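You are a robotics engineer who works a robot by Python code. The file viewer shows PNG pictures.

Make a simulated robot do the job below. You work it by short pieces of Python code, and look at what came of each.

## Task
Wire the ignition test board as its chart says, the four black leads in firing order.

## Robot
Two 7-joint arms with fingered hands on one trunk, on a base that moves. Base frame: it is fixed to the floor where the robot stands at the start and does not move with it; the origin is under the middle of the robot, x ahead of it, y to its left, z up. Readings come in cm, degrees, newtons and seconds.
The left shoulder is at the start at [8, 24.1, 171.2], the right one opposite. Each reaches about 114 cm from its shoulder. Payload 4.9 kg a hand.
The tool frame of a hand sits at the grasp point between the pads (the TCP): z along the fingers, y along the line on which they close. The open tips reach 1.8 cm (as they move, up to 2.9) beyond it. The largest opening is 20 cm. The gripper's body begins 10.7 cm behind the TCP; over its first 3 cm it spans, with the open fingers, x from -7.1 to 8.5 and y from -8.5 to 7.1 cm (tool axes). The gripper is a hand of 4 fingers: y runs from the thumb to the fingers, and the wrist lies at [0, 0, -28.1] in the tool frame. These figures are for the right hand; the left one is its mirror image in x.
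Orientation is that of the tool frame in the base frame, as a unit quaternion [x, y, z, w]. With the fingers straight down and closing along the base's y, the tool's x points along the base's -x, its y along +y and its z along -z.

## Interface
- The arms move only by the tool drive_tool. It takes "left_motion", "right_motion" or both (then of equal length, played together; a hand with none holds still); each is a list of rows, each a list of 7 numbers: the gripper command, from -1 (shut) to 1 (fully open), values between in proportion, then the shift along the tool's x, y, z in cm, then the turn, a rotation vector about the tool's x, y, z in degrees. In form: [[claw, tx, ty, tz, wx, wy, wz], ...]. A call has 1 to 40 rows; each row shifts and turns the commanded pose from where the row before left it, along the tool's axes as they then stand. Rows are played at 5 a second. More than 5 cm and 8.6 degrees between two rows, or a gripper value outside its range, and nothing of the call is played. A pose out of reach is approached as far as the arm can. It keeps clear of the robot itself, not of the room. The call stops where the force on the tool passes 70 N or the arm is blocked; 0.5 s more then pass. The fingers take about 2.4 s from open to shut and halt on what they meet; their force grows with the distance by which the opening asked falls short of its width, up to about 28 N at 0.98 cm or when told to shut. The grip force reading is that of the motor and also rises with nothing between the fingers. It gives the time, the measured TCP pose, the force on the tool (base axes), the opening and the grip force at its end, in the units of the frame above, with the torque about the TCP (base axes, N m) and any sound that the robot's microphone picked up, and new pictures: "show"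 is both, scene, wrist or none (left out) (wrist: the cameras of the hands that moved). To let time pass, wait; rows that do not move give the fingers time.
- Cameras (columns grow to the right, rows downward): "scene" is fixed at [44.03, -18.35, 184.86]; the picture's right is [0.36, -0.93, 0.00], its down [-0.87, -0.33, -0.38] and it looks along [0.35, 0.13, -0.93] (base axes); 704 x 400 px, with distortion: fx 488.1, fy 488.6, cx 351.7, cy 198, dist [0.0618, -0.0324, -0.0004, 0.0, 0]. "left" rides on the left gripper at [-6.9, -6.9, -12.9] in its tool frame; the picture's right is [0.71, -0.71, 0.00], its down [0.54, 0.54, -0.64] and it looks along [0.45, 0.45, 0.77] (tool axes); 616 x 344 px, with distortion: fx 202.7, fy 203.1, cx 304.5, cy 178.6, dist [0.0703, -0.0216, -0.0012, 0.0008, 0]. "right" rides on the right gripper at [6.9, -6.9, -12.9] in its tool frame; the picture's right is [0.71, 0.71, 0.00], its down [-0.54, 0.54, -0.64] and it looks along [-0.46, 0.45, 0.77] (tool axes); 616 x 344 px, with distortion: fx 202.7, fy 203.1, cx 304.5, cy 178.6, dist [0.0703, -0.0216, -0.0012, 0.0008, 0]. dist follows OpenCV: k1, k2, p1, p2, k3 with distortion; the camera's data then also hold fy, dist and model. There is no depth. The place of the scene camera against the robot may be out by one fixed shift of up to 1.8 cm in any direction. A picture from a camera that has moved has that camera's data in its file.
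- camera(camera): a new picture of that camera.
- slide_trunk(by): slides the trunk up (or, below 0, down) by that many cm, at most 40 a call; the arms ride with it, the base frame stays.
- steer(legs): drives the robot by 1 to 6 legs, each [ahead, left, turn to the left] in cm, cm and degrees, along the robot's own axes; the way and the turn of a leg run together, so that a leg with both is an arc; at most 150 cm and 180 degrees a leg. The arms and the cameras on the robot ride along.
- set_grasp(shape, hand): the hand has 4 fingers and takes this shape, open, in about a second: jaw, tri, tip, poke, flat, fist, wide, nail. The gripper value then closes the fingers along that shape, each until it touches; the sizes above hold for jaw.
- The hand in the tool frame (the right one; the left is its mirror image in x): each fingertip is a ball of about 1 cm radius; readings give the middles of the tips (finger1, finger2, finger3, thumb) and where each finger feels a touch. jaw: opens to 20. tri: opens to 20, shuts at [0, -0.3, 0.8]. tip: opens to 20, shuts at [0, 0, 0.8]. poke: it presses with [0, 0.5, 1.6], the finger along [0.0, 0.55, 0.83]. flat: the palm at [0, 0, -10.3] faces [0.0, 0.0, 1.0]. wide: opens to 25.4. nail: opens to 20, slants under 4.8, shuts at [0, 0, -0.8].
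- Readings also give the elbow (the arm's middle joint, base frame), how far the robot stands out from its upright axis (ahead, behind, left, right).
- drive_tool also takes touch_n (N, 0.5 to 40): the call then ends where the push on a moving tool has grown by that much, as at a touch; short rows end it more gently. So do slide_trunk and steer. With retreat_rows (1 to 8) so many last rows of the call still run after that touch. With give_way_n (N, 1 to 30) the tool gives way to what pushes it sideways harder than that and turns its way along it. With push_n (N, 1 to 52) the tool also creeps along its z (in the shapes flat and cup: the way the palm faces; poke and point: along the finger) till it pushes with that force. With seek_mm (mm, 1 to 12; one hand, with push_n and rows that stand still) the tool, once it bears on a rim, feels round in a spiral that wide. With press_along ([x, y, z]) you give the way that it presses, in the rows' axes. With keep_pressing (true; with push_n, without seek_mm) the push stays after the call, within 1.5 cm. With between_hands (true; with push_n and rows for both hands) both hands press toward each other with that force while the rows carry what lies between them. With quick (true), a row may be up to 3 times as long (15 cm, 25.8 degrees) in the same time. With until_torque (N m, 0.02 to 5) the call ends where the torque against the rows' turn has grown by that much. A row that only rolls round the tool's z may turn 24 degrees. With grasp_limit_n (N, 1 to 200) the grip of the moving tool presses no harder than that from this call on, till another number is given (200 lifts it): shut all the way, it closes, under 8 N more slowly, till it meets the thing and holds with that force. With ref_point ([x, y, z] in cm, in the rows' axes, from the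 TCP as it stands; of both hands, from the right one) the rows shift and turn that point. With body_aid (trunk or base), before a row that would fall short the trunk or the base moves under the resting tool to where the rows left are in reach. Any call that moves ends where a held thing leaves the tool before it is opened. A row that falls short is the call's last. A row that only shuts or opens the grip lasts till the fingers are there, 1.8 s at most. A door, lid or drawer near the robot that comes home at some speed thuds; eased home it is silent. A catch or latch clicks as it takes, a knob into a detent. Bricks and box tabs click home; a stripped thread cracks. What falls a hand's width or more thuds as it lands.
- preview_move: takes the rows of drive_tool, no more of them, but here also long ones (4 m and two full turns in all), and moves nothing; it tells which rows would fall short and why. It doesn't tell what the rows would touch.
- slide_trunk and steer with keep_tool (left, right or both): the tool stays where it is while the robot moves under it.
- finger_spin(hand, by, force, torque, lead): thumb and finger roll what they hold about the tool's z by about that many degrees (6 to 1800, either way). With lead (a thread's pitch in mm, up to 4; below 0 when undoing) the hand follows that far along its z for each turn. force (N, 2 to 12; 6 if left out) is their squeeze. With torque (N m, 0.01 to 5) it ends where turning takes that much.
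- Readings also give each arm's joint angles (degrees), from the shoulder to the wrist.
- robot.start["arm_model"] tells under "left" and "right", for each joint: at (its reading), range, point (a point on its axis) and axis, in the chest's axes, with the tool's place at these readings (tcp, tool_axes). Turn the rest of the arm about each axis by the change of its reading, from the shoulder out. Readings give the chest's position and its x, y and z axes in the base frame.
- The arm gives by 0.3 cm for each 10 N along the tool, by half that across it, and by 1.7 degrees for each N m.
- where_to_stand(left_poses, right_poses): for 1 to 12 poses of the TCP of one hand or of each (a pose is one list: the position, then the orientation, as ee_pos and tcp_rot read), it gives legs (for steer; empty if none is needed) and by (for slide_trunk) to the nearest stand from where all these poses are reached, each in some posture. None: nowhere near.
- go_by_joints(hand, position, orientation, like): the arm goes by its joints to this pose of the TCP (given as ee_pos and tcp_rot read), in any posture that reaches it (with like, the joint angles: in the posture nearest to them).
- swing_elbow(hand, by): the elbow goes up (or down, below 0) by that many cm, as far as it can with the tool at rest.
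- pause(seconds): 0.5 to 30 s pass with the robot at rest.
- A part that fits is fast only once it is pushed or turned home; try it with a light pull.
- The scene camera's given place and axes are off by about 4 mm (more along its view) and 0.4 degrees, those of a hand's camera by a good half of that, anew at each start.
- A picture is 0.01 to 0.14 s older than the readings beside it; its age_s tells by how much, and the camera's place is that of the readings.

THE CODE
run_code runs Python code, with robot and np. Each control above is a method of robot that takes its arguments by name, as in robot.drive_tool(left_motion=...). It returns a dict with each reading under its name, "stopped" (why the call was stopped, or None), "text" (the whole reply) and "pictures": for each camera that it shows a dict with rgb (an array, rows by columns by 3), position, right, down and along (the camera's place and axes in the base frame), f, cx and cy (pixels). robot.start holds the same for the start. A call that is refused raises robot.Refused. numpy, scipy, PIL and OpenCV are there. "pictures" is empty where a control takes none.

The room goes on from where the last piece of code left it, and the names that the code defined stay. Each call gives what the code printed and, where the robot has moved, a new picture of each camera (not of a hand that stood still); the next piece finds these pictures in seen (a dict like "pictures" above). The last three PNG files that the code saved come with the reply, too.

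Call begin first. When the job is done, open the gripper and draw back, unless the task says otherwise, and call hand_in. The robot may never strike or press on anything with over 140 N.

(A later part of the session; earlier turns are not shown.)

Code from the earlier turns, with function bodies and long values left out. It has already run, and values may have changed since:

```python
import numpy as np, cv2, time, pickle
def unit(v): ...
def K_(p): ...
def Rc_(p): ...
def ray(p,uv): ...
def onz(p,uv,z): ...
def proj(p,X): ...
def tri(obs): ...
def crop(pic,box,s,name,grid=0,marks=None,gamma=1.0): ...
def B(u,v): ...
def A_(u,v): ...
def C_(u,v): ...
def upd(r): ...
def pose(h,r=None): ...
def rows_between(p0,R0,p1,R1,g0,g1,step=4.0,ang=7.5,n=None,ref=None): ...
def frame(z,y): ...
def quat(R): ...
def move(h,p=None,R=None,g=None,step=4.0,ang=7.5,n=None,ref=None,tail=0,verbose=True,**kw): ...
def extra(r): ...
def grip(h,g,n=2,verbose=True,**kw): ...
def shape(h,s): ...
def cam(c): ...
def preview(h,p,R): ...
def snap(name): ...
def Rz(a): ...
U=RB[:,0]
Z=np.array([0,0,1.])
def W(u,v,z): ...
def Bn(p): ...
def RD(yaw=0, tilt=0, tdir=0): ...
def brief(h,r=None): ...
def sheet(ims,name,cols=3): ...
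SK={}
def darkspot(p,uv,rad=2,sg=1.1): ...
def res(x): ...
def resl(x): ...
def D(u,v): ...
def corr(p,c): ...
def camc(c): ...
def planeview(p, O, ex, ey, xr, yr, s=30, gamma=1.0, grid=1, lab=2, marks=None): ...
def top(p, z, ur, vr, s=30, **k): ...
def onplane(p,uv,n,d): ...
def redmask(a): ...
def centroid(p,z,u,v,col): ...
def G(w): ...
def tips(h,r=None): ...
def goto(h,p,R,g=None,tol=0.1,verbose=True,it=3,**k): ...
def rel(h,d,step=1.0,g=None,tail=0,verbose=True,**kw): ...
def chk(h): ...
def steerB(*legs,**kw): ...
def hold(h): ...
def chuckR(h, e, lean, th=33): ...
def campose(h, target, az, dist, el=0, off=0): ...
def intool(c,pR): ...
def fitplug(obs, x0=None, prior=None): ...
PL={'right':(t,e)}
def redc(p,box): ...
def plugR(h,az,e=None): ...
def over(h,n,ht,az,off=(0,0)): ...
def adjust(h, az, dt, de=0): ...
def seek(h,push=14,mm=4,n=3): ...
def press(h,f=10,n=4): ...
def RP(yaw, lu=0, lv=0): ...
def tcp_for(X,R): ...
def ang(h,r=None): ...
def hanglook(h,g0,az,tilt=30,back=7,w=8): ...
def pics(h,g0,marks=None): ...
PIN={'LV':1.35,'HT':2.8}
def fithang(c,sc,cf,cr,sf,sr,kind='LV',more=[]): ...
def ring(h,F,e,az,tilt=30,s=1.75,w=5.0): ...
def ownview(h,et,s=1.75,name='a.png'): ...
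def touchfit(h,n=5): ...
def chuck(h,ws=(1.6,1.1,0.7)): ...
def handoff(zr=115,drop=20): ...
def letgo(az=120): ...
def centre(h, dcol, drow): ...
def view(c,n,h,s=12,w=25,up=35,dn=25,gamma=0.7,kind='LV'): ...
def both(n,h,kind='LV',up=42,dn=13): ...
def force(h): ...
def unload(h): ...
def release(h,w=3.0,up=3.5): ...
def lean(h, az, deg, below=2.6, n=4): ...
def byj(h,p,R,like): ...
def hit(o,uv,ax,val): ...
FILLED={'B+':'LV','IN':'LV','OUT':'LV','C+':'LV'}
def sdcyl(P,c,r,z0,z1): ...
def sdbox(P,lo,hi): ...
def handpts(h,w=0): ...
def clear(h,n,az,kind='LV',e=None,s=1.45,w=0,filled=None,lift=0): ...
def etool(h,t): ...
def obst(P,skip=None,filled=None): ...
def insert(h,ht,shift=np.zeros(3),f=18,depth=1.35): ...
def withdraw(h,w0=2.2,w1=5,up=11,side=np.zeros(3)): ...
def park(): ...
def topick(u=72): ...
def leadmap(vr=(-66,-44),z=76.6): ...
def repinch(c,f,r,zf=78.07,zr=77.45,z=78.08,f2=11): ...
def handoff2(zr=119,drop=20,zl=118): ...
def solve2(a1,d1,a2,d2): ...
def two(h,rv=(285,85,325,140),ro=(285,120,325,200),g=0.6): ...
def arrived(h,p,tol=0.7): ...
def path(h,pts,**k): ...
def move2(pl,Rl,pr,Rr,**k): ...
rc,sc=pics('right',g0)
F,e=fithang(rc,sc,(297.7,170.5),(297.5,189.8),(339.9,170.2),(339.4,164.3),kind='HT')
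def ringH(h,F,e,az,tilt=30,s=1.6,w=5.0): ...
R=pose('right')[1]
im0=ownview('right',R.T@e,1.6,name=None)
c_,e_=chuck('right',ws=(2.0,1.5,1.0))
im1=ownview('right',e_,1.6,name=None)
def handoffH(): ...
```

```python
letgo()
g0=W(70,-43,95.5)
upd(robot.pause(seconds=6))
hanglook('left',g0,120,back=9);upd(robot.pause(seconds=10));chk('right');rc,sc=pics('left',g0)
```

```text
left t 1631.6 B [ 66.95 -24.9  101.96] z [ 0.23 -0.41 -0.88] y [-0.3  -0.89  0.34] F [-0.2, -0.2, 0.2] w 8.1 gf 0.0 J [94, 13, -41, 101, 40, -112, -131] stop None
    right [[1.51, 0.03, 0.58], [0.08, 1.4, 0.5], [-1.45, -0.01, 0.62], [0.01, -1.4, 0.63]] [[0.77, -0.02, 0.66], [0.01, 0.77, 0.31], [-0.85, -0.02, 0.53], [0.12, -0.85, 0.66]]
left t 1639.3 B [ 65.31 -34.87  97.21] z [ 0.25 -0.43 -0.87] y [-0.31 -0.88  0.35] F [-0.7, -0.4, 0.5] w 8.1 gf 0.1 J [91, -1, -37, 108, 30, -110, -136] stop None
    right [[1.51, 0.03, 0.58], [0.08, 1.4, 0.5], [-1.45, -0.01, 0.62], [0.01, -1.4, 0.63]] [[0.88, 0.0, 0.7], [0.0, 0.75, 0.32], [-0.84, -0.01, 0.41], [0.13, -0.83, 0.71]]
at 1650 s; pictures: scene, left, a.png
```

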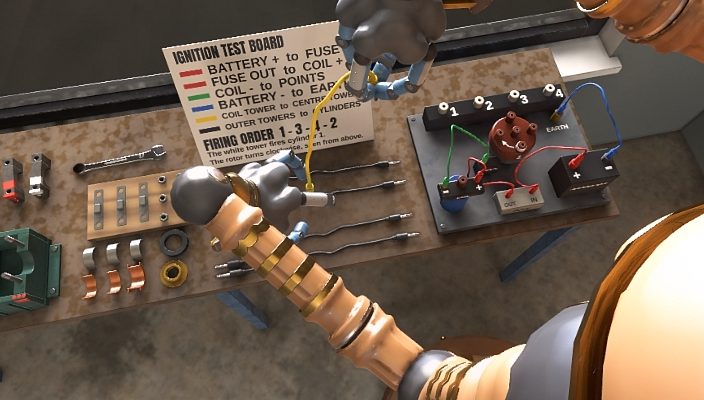

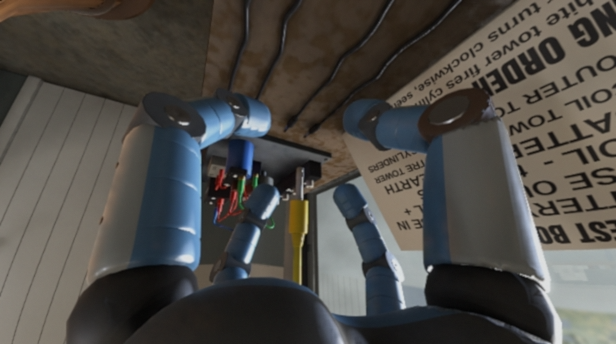

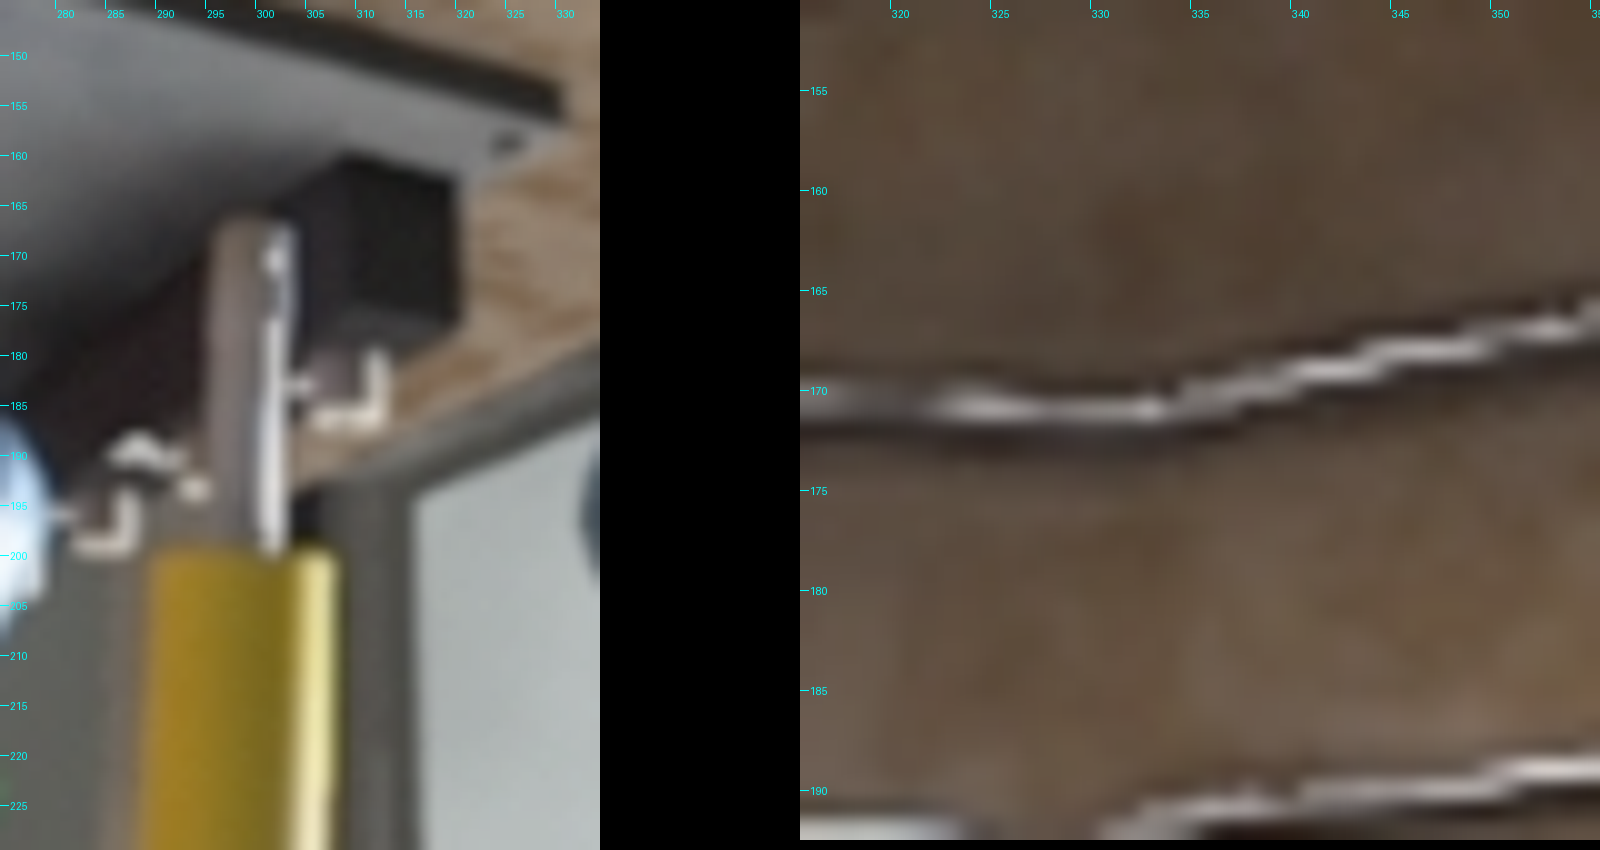

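```python
g0=W(66.3,-37,99)
hanglook('left',g0,120,back=8);upd(robot.pause(seconds=8));chk('right');rc,sc=pics('left',g0)
```

```text
left t 1656.9 B [ 62.14 -29.79 100.66] z [ 0.25 -0.43 -0.87] y [-0.31 -0.88  0.35] F [0.0, 0.3, 0.1] w 8.06 gf 0.0 J [-42, -20, 87, 109, 52, -102, -122] stop None
    right [[1.51, 0.03, 0.58], [0.08, 1.4, 0.5], [-1.45, -0.01, 0.62], [-0.01, -1.54, 0.61]] [[0.79, -0.13, 0.74], [-0.08, 0.79, 0.37], [-0.81, -0.03, 0.47], [0.16, -0.77, 0.68]]
at 1665 s; pictures: scene, left, a.png
```

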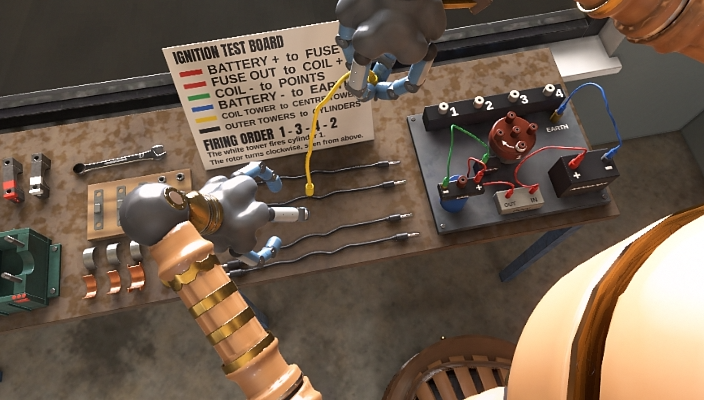

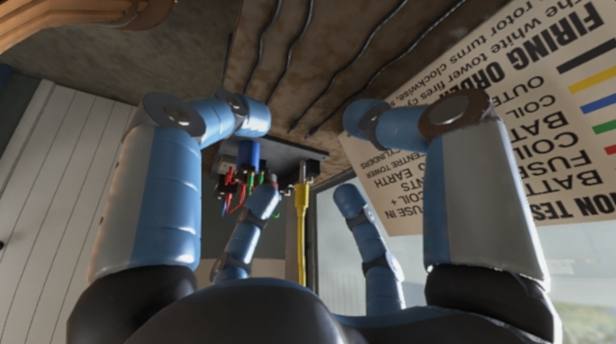

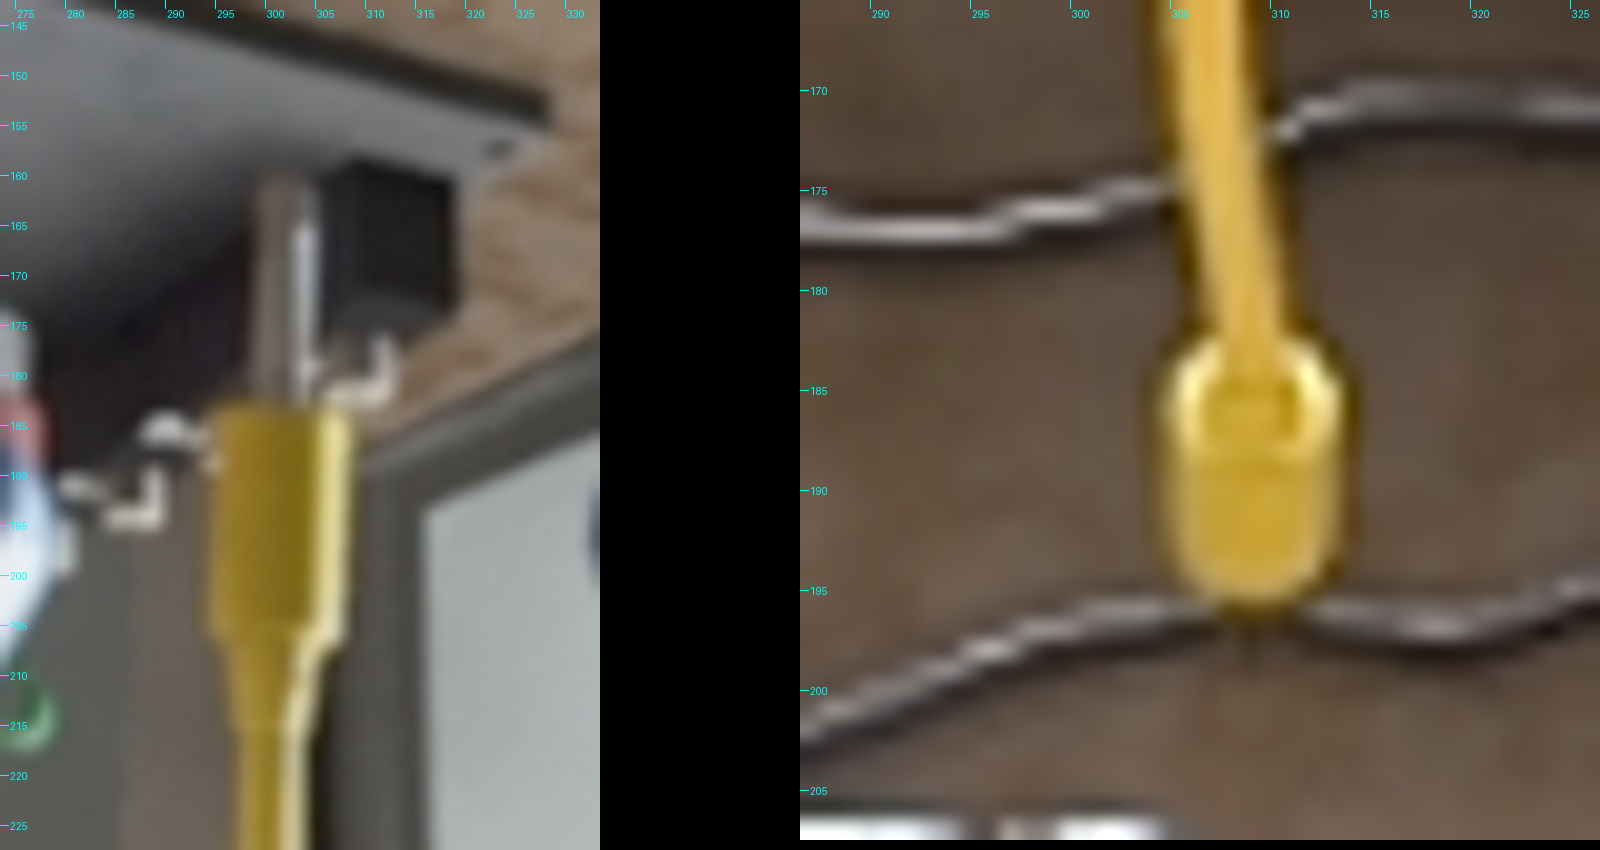

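```python
F,e=fithang(rc,sc,(301.5,183.7),(301,206.6),(309.3,192.2),(309.3,185.7),kind='HT')
im=ringH('left',F+0.5*(Rz(125)@U),e,125,tilt=28,s=1.7);chk('right')
```

```text
front [ 66.05 -37.31  99.01] e [ 0.03 -0.09  1.  ] [-0.26  0.24 -0.27 -0.44 -0.31 -0.29 -0.2  -0.44]
rel [ 0.37  0.41 -0.83] 33.4
left t 1668.4 B [ 65.57 -36.66 101.41] z [ 0.27 -0.38 -0.88] y [-0.22 -0.92  0.33] F [0.8, 0.8, 0.4] w 4.93 gf 0.1 J [-42, -21, 76, 115, 48, -96, -106] stop None
want front/rear rows [142.47 173.2 ] px/cm 11.5
    right [[1.51, 0.03, 0.58], [0.08, 1.4, 0.5], [-1.45, -0.01, 0.62], [-0.01, -1.54, 0.61]] [[0.83, 0.03, 0.72], [0.01, 0.8, 0.42], [-0.75, -0.04, 0.37], [0.09, -0.77, 0.65]]
at 1670 s; pictures: scene, left, a.png
```

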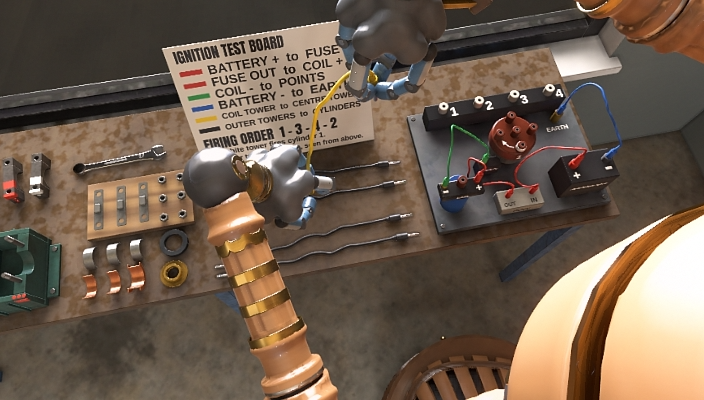

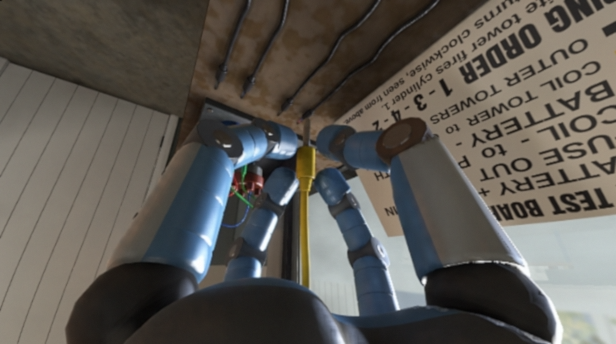

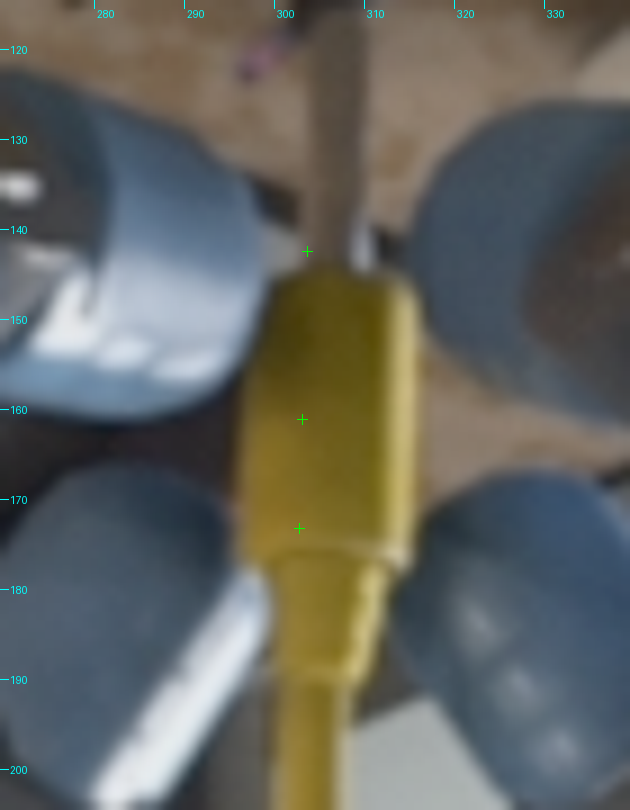

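```python
centre('left',0,0.5)
c_,e_=chuck('left',ws=(2.0,1.5,1.0));chk('right')
PL['left']=(c_-(PIN['HT']+1.45)*e_,e_)
ownview('left',e_,1.5)
c_,e_=touchfit('right',6);PL['right']=(c_-(PIN['HT']+1.45)*e_,e_)
for az in (80,90,100,110,160,170,180):print(az,clear('left','CT',az,w=0.18))
for az in (-100,-85,-70):print(az,clear('right','ctr',az,w=0.18))
```

```text
left touching [ True  True  True  True] gf 28.1 tips [-1.6  -0.05  0.55 -0.16  1.25  0.42  1.28 -0.18  0.44 -0.04 -1.59  0.54] 
   centre [-0.04 -0.07  0.49] e [ 0.25  0.26 -0.93] tilt 21.1
    right [[1.51, 0.03, 0.58], [0.08, 1.4, 0.5], [-1.45, -0.01, 0.62], [-0.01, -1.54, 0.61]] [[0.86, -0.12, 0.67], [0.04, 0.65, 0.45], [-0.7, 0.0, 0.39], [0.16, -0.77, 0.7]]
want front/rear rows [146.61 174.21] px/cm 10.4
right touching [ True  True  True  True] gf 23.1 tips [ 1.51  0.03  0.58  0.08  1.4   0.5  -1.45 -0.01  0.62 -0.01 -1.54  0.61] 
   centre [ 0.05 -0.07  0.53] e [-0.24  0.17 -0.96] tilt 17.1
80 (0.37, 'plug C-', 'f2.0')
90 (0.58, 'plug C-', 'f3.0')
100 (0.08, 'plug C-', 'f3.0')
110 (-0.49, 'plug C-', 'f3.0')
160 (0.11, 'plug C+', 'f1.0')
170 (0.33, 'plug C+', 'f1.0')
180 (0.62, 'plug C-', 'f0.0')
-100 (1.05, 't1', 'f0.0')
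-85 (1.15, 'tR', 'f0.0')
-70 (0.81, 'tR', 'f0.0')
at 1681 s; pictures: scene, left, a.png
```

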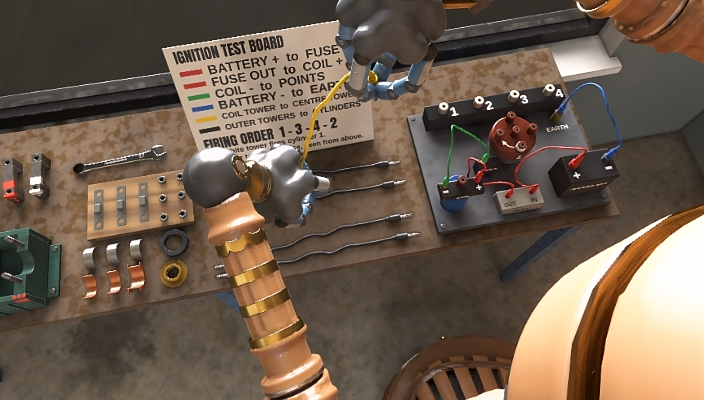

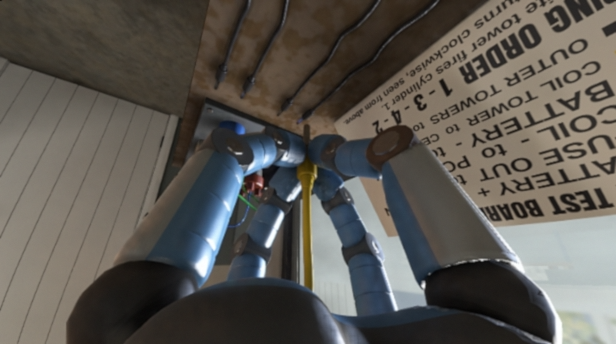

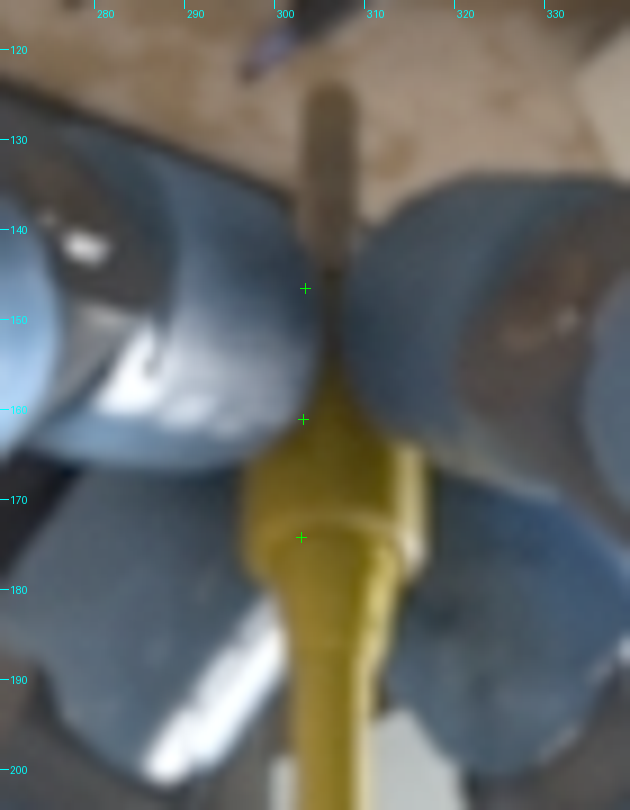

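```python
def owntilt(h,row,kind='HT',s=1.45):
    c=camc(h);o=intool(c,pose(h));c0=PL[h][0]+(PIN[kind]+s)*PL[h][1]
    ts=np.arange(0,36,1.);rs=[proj(o,c0-(PIN[kind]+s)*etool(h,t)).ravel()[1] for t in ts];return np.interp(-row,-np.array(rs),ts)
print(owntilt('left',124.5),owntilt('right',125.5))
r=move2(W(68,-45,110),plugR('left',130),W(66,-66,116),chuckR('right',Z,Rz(-105)@U,22),verbose=False)
pv,Rv=campose('right',SK['CT'],-125,31,20,22);print(Bn(pv))
p,R=over('left','CT',9,178)
r=move2(W(67,-60,109),plugR('left',150),pv+W(-2,-4,10),chuckR('right',Z,Rz(-120)@U,40),verbose=False)
r=move2(p,R,pv+W(-1,-1,3),Rv);chk('left');chk('right')
p,R=over('left','CT',1.5,178)
r=move2(p+1*Z,R,pv,Rv,step=0.8,touch_n=5)
goto('left',p,R,step=0.6,it=2,touch_n=4)
two('left',rv=(281,78,329,158),ro=(283,95,329,195))
```

```text
19.347927185632507 16.07847214924752
[ 59.38 -79.9  100.55]
left t 1691.6 B [ 66.47 -69.47 103.95] z [ 0.36 -0.03 -0.93] y [ 0.63 -0.73  0.26] F [0.1, 0.0, -1.0] w 2.13 gf 28.4 J [-70, -12, 48, 127, -2, -101, -11] stop None
right t 1691.6 B [ 58.37 -80.89 103.71] z [ 0.46  0.64 -0.61] y [-0.33  0.76  0.56] F [0.0, -0.1, -0.6] w 1.77 gf 21.5 J [14, -19, -19, 122, 39, -79, -107] stop None
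    left [[-1.5, 0.12, 0.52], [-0.22, 1.38, 0.4], [1.25, -0.04, 0.47], [0.01, -1.4, 0.52]] [[-0.9, 0.09, 0.55], [-0.1, 0.56, 0.4], [0.62, -0.04, 0.25], [-0.1, -0.93, 0.56]]
    right [[1.38, -0.08, 0.58], [0.12, 1.34, 0.47], [-1.45, -0.01, 0.62], [0.01, -1.5, 0.67]] [[0.8, -0.1, 0.72], [0.0, 0.69, 0.36], [-0.7, -0.21, 0.48], [0.0, -0.83, 0.73]]
left t 1695.0 B [ 66.67 -69.19  97.55] z [ 0.36 -0.03 -0.93] y [ 0.63 -0.73  0.26] F [-0.7, 0.3, -0.9] w 2.13 gf 27.9 J [-70, -16, 45, 120, -1, -91, -6] stop None
right t 1695.0 B [ 59.51 -79.88 100.49] z [ 0.45  0.65 -0.61] y [-0.33  0.76  0.56] F [-0.5, -0.6, 0.0] w 1.78 gf 22.1 J [13, -17, -20, 116, 40, -75, -109] stop None
left t 1698.8 B [ 66.61 -69.24  96.4 ] z [ 0.36 -0.02 -0.93] y [ 0.63 -0.73  0.26] F [0.1, -0.1, -0.5] w 2.14 gf 28.5 J [-70, -16, 44, 119, -1, -89, -5] stop None
right az: viewer 146 own 88
at 1699 s; pictures: scene, right, left, a.png
```

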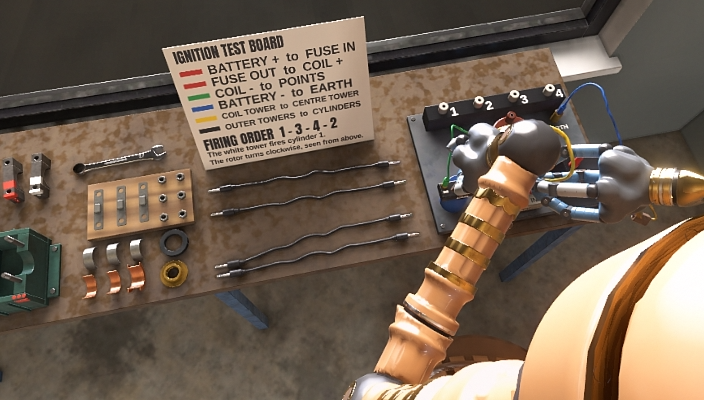

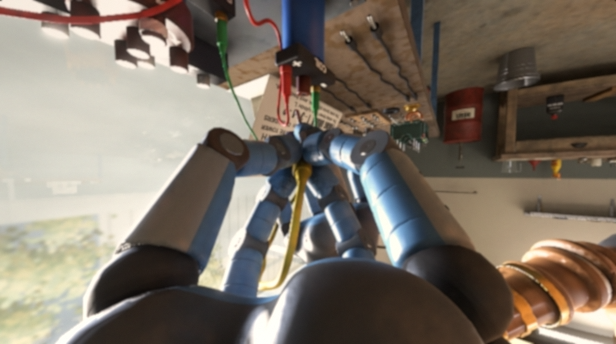

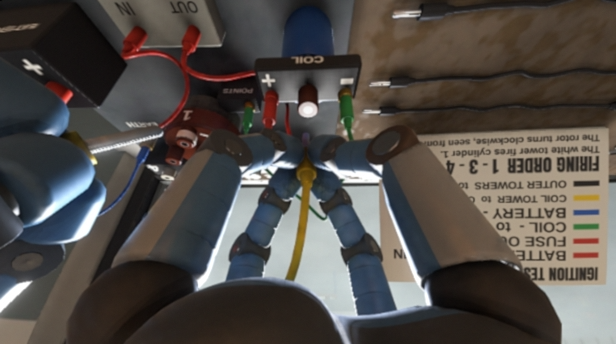

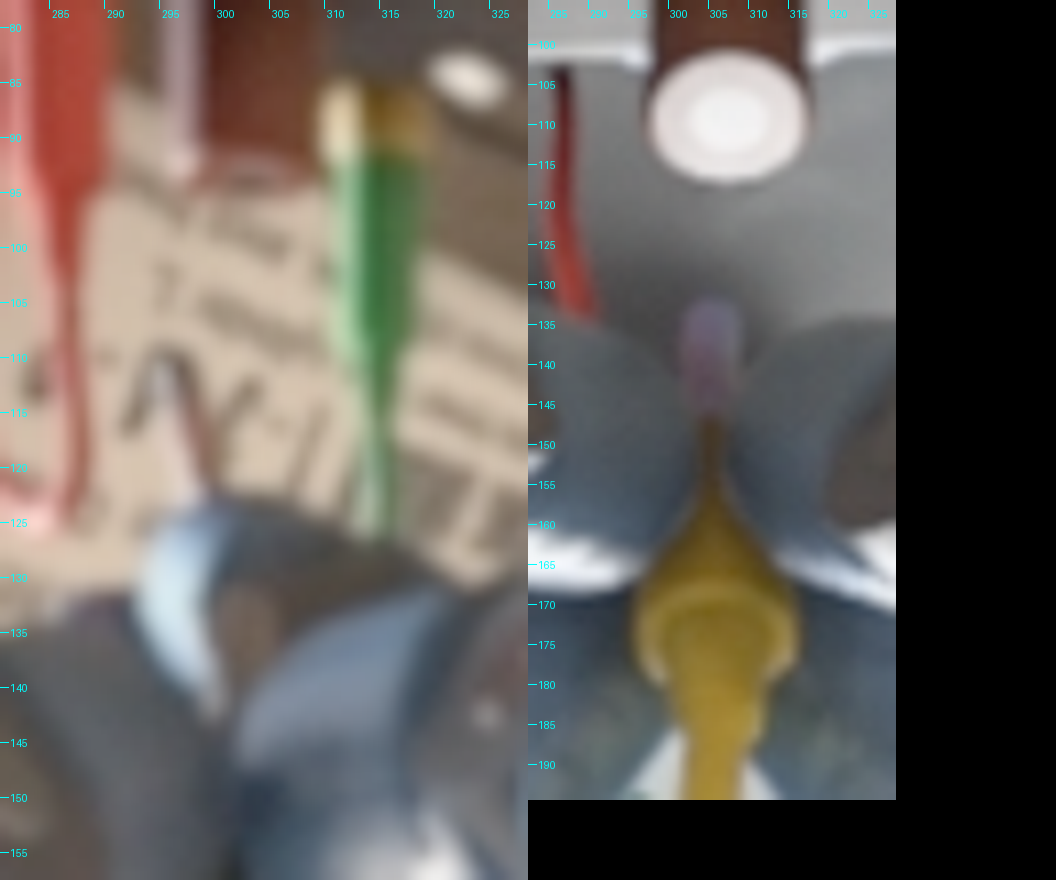

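```python
def retilt(h,row,kind='HT',s=1.45,dcol=0):
    t=owntilt(h,row,kind,s);c0=PL[h][0]+(PIN[kind]+s)*PL[h][1];e=etool(h,t)
    right=np.array([.7071,.7071,0]) if h=='right' else np.array([.7071,-.7071,0]);e=unit(e-right*dcol/10.3/(PIN[kind]+s))
    PL[h]=(c0-(PIN[kind]+s)*e,e);print('tilt',round(t,1))
retilt('left',133.5)
p,R=over('left','CT',1.0,178)
goto('left',p,R,step=0.6,it=2,touch_n=4)
two('left',rv=(281,78,329,158),ro=(283,95,329,195))
```

```text
tilt 8.8
left t 1705.2 B [ 66.83 -69.39  95.94] z [ 0.15 -0.01 -0.99] y [ 0.68 -0.73  0.11] F [0.3, 0.6, 0.1] w 2.14 gf 28.0 J [-69, -5, 53, 113, 0, -101, -17] stop None
right az: viewer 146 own 88
at 1706 s; pictures: scene, left, a.png
```

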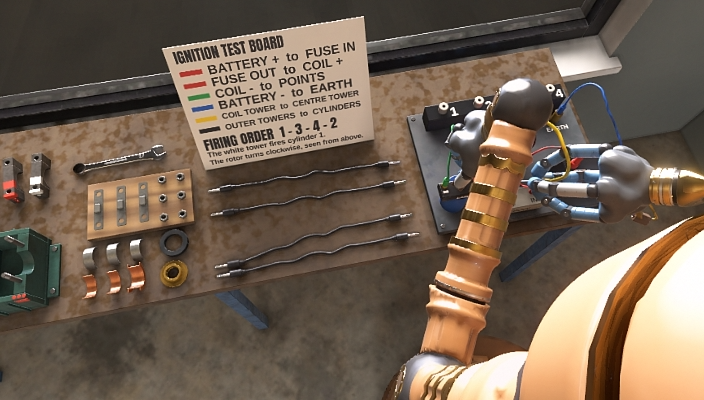

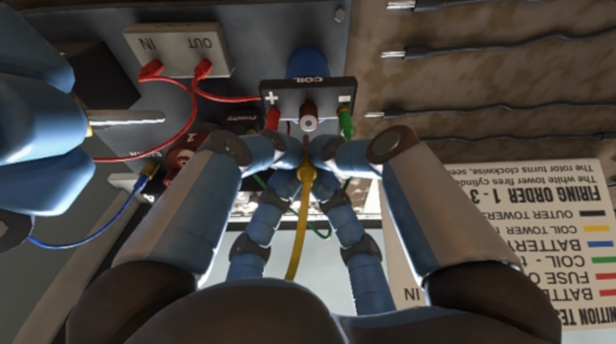

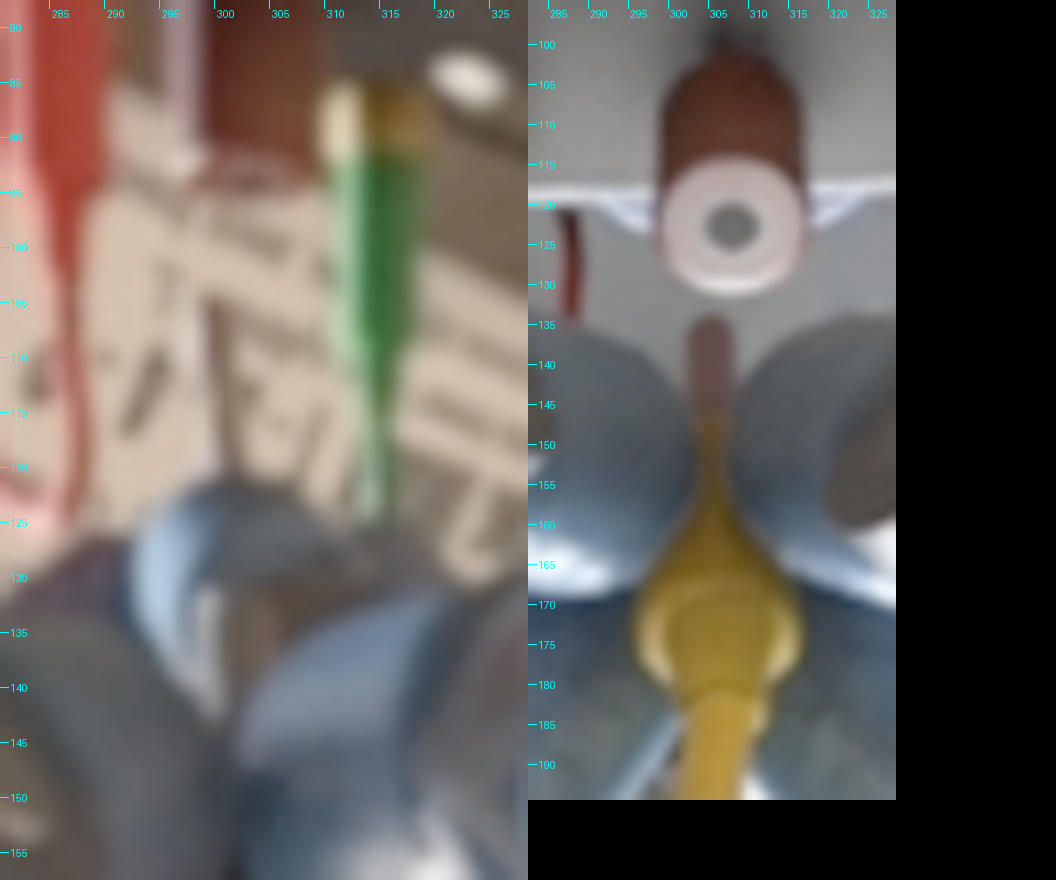

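```python
lean('left',-8,7,below=4.1)
rel('left',solve2(146,0.62,88,0.25)-0.8*Z,0.3,tail=3,verbose=False)
two('left',rv=(281,78,329,158),ro=(283,95,329,195))
```

```text
left t 1711.2 B [ 67.36 -69.33  95.87] z [ 0.03  0.01 -1.  ] y [ 0.68 -0.73  0.01] F [0.1, -0.1, 0.0] w 2.14 gf 27.9 J [-66, 2, 57, 108, -4, -108, -26] stop None
right az: viewer 146 own 88
at 1713 s; pictures: scene, left, a.png
```

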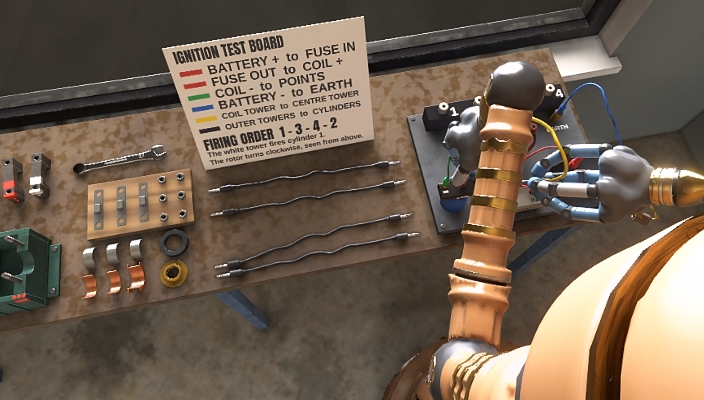

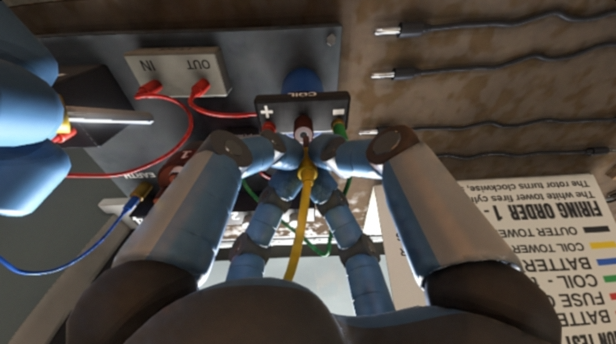

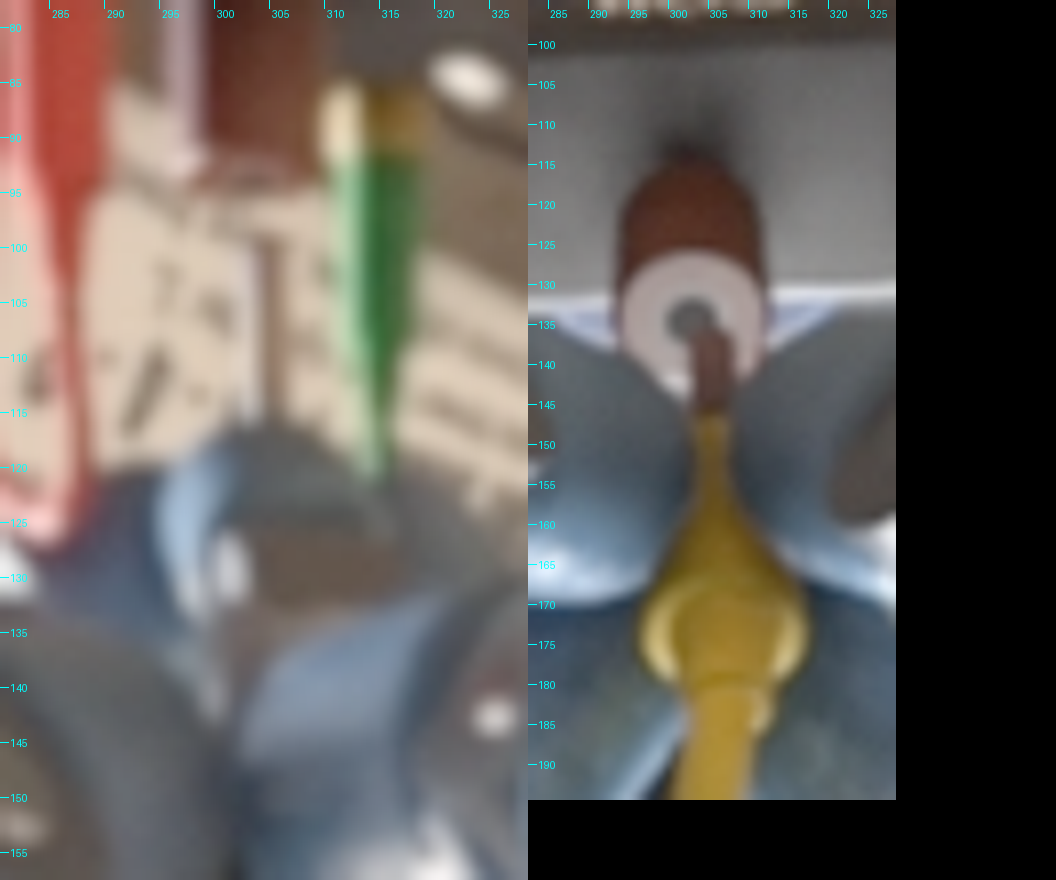

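```python
def insertH(h,ht,shift=np.zeros(3),f=18):
    p0=pose(h)[0]
    rel(h,shift-max(0,ht-0.6)*Z,0.3,tail=3,verbose=False)
    r=rel(h,-3.0*Z,0.1,touch_n=2.5,verbose=False);print('touch at depth',round((p0-pose(h)[0])[2]-ht,2),r['stopped'] is not None)
    r=press(h,8,n=8);d=(p0-pose(h)[0])[2]-ht;print('depth',round(d,2))
    if d>0.6 and 'snap' not in r['text']:
        r=press(h,f,n=12);print('depth',round((p0-pose(h)[0])[2]-ht,2))
    return r
r=insertH('left',0.75,solve2(146,-0.13,88,-0.24))
two('left',rv=(281,68,329,148),ro=(283,95,329,195))
```

```text
touch at depth 0.82 True
left t 1724.0 B [ 66.92 -69.29  93.32] z [ 0.03  0.01 -1.  ] y [ 0.68 -0.73  0.01] F [0.3, 0.2, 6.5] w 2.13 gf 28.1 J [-66, 0, 55, 106, -2, -105, -24] stop None
   went [ 0.11 -0.05 -0.25] [[-0.83, -0.08, 0.5], [-0.14, 0.52, 0.33], [0.47, 0.21, 0.29], [-0.12, -1.03, 0.66]]
depth 1.07
left t 1726.9 B [ 66.93 -69.24  92.64] z [ 0.03  0.02 -1.  ] y [ 0.68 -0.73  0.01] F [1.0, 3.5, 16.5] w 2.14 gf 27.9 J [-66, 0, 55, 105, -2, -103, -24] stop None
   went [ 0.02  0.05 -0.68] [[-0.8, 0.12, 0.41], [-0.07, 0.44, 0.29], [0.56, 0.23, 0.32], [-0.12, -1.0, 0.63]]
depth 1.75
right az: viewer 146 own 88
at 1727 s; pictures: scene, left, a.png
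```

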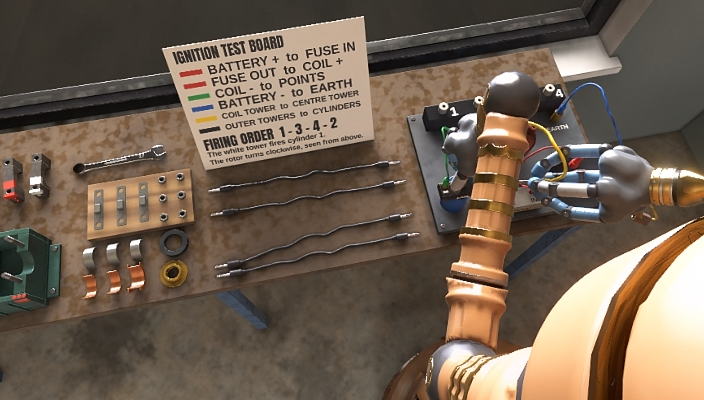

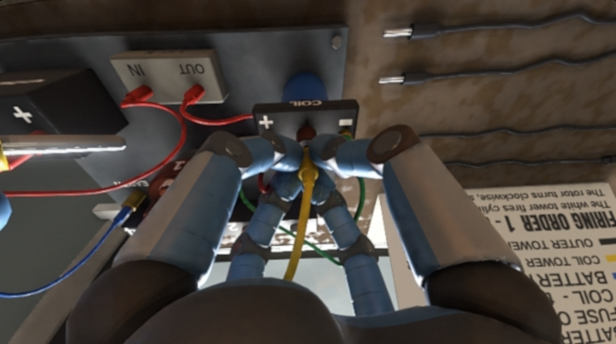

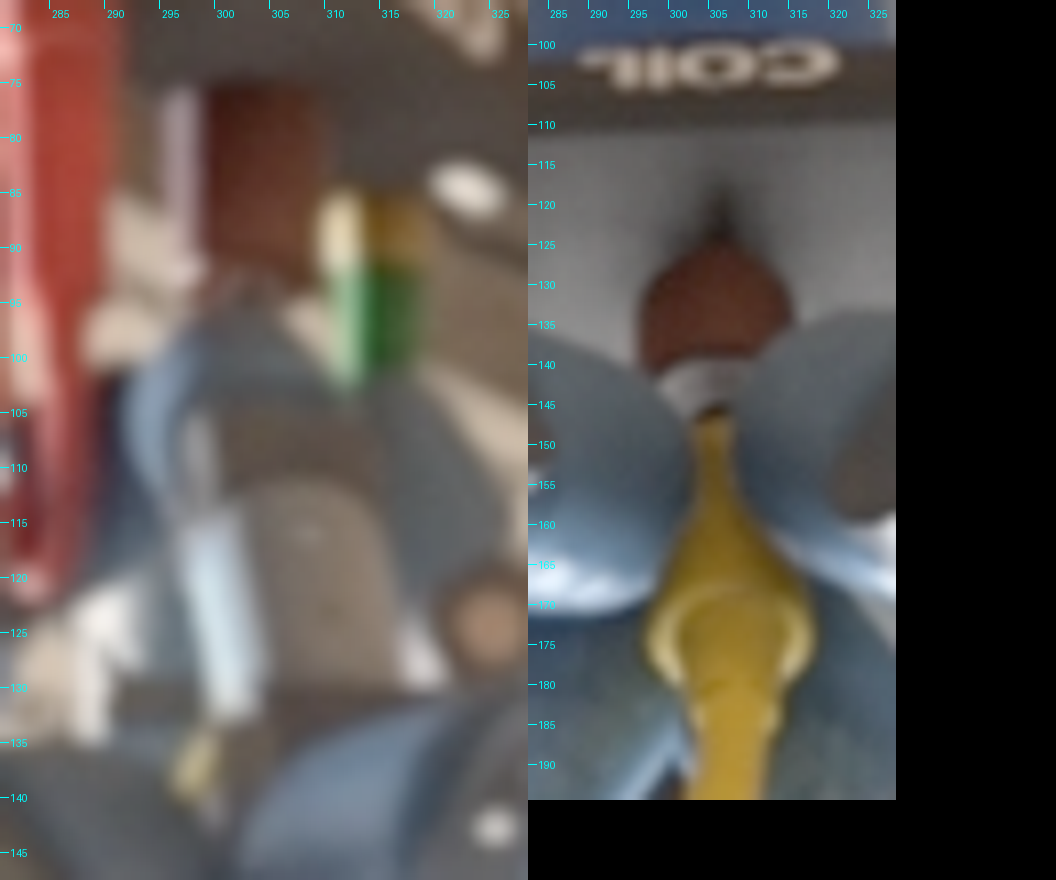

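```python
rel('left',0.08*(Rz(45)@U),0.3,tail=1,verbose=False)
r=press('left',25,n=12)
two('left',rv=(281,68,329,148),ro=(283,95,329,195))
```

```text
left t 1730.7 B [ 66.99 -69.3   91.43] z [ 0.03  0.02 -1.  ] y [ 0.68 -0.73  0.01] F [0.8, 4.0, 23.5] w 2.17 gf 28.1 J [-66, 0, 55, 103, -1, -102, -24] stop None
   >> heard: snap
   went [ 0.06 -0.06 -1.2 ] [[-0.83, 0.0, 0.46], [-0.07, 0.43, 0.3], [0.5, 0.27, 0.24], [-0.09, -0.97, 0.55]]
right az: viewer 146 own 88
at 1731 s; pictures: scene, left, a.png
```

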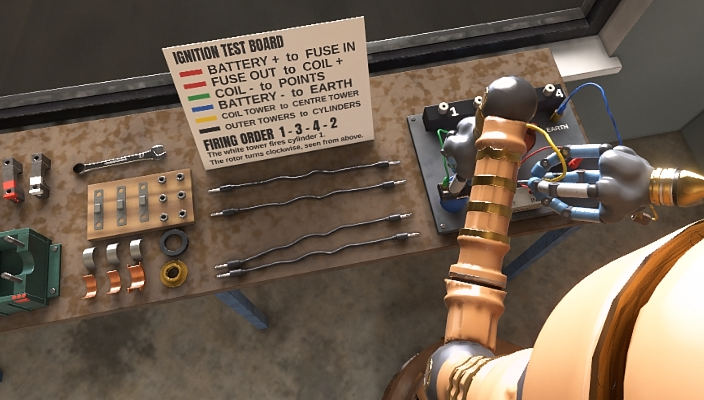

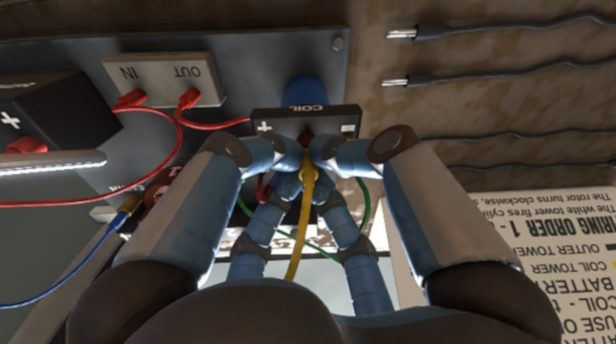

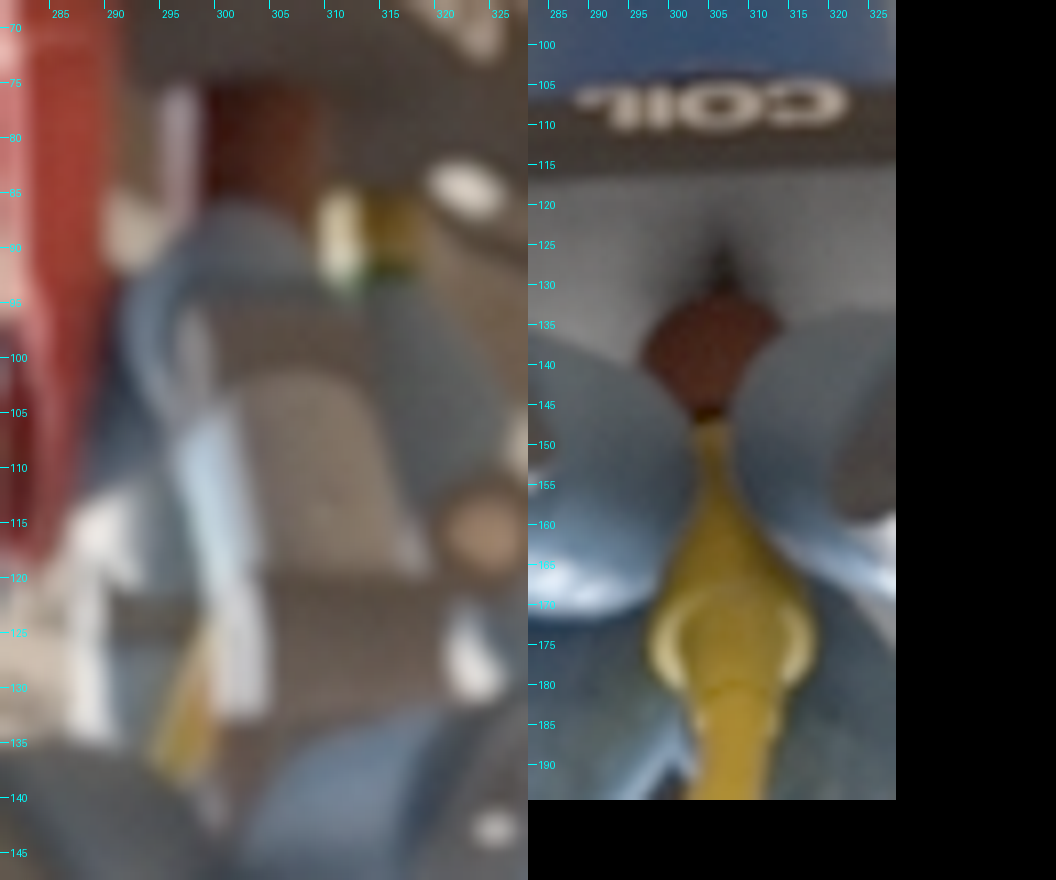

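```python
FILLED['CT']='HT'
unload('left')
r=path('right',[(W(64,-86,104),chuckR('right',Z,Rz(-112)@U,38)),(W(79,-83.5,104),chuckR('right',Z,Rz(-80)@U,22))],step=1.2,touch_n=6)
r=withdraw('left',w0=2.4,w1=5,up=13,side=W(-2,2,0))
sheet([crop(camc('right'),(180,0,440,300),3,None,gamma=0.7),crop(camc('left'),(180,0,440,300),3,None,gamma=0.7)],'a.png',2)
```

```text
force [3.1 1.5 1.9]
right t 1745.0 B [ 78.88 -83.51 103.95] z [-0.06  0.37 -0.93] y [-0.81  0.52  0.27] F [0.0, -0.9, 0.1] w 1.78 gf 22.8 J [1, 32, -28, 77, 37, -102, -124] stop None
force [ 3.1  0.8 -0.4]
left t 1758.8 B [ 64.91 -67.16 106.98] z [ 0.03  0.01 -1.  ] y [ 0.68 -0.73  0.01] F [0.1, -0.1, -0.1] w 4.99 gf 0.1 J [-84, 29, 92, 123, -33, -115, -59] stop None
at 1759 s; pictures: scene, right, left, a.png
```

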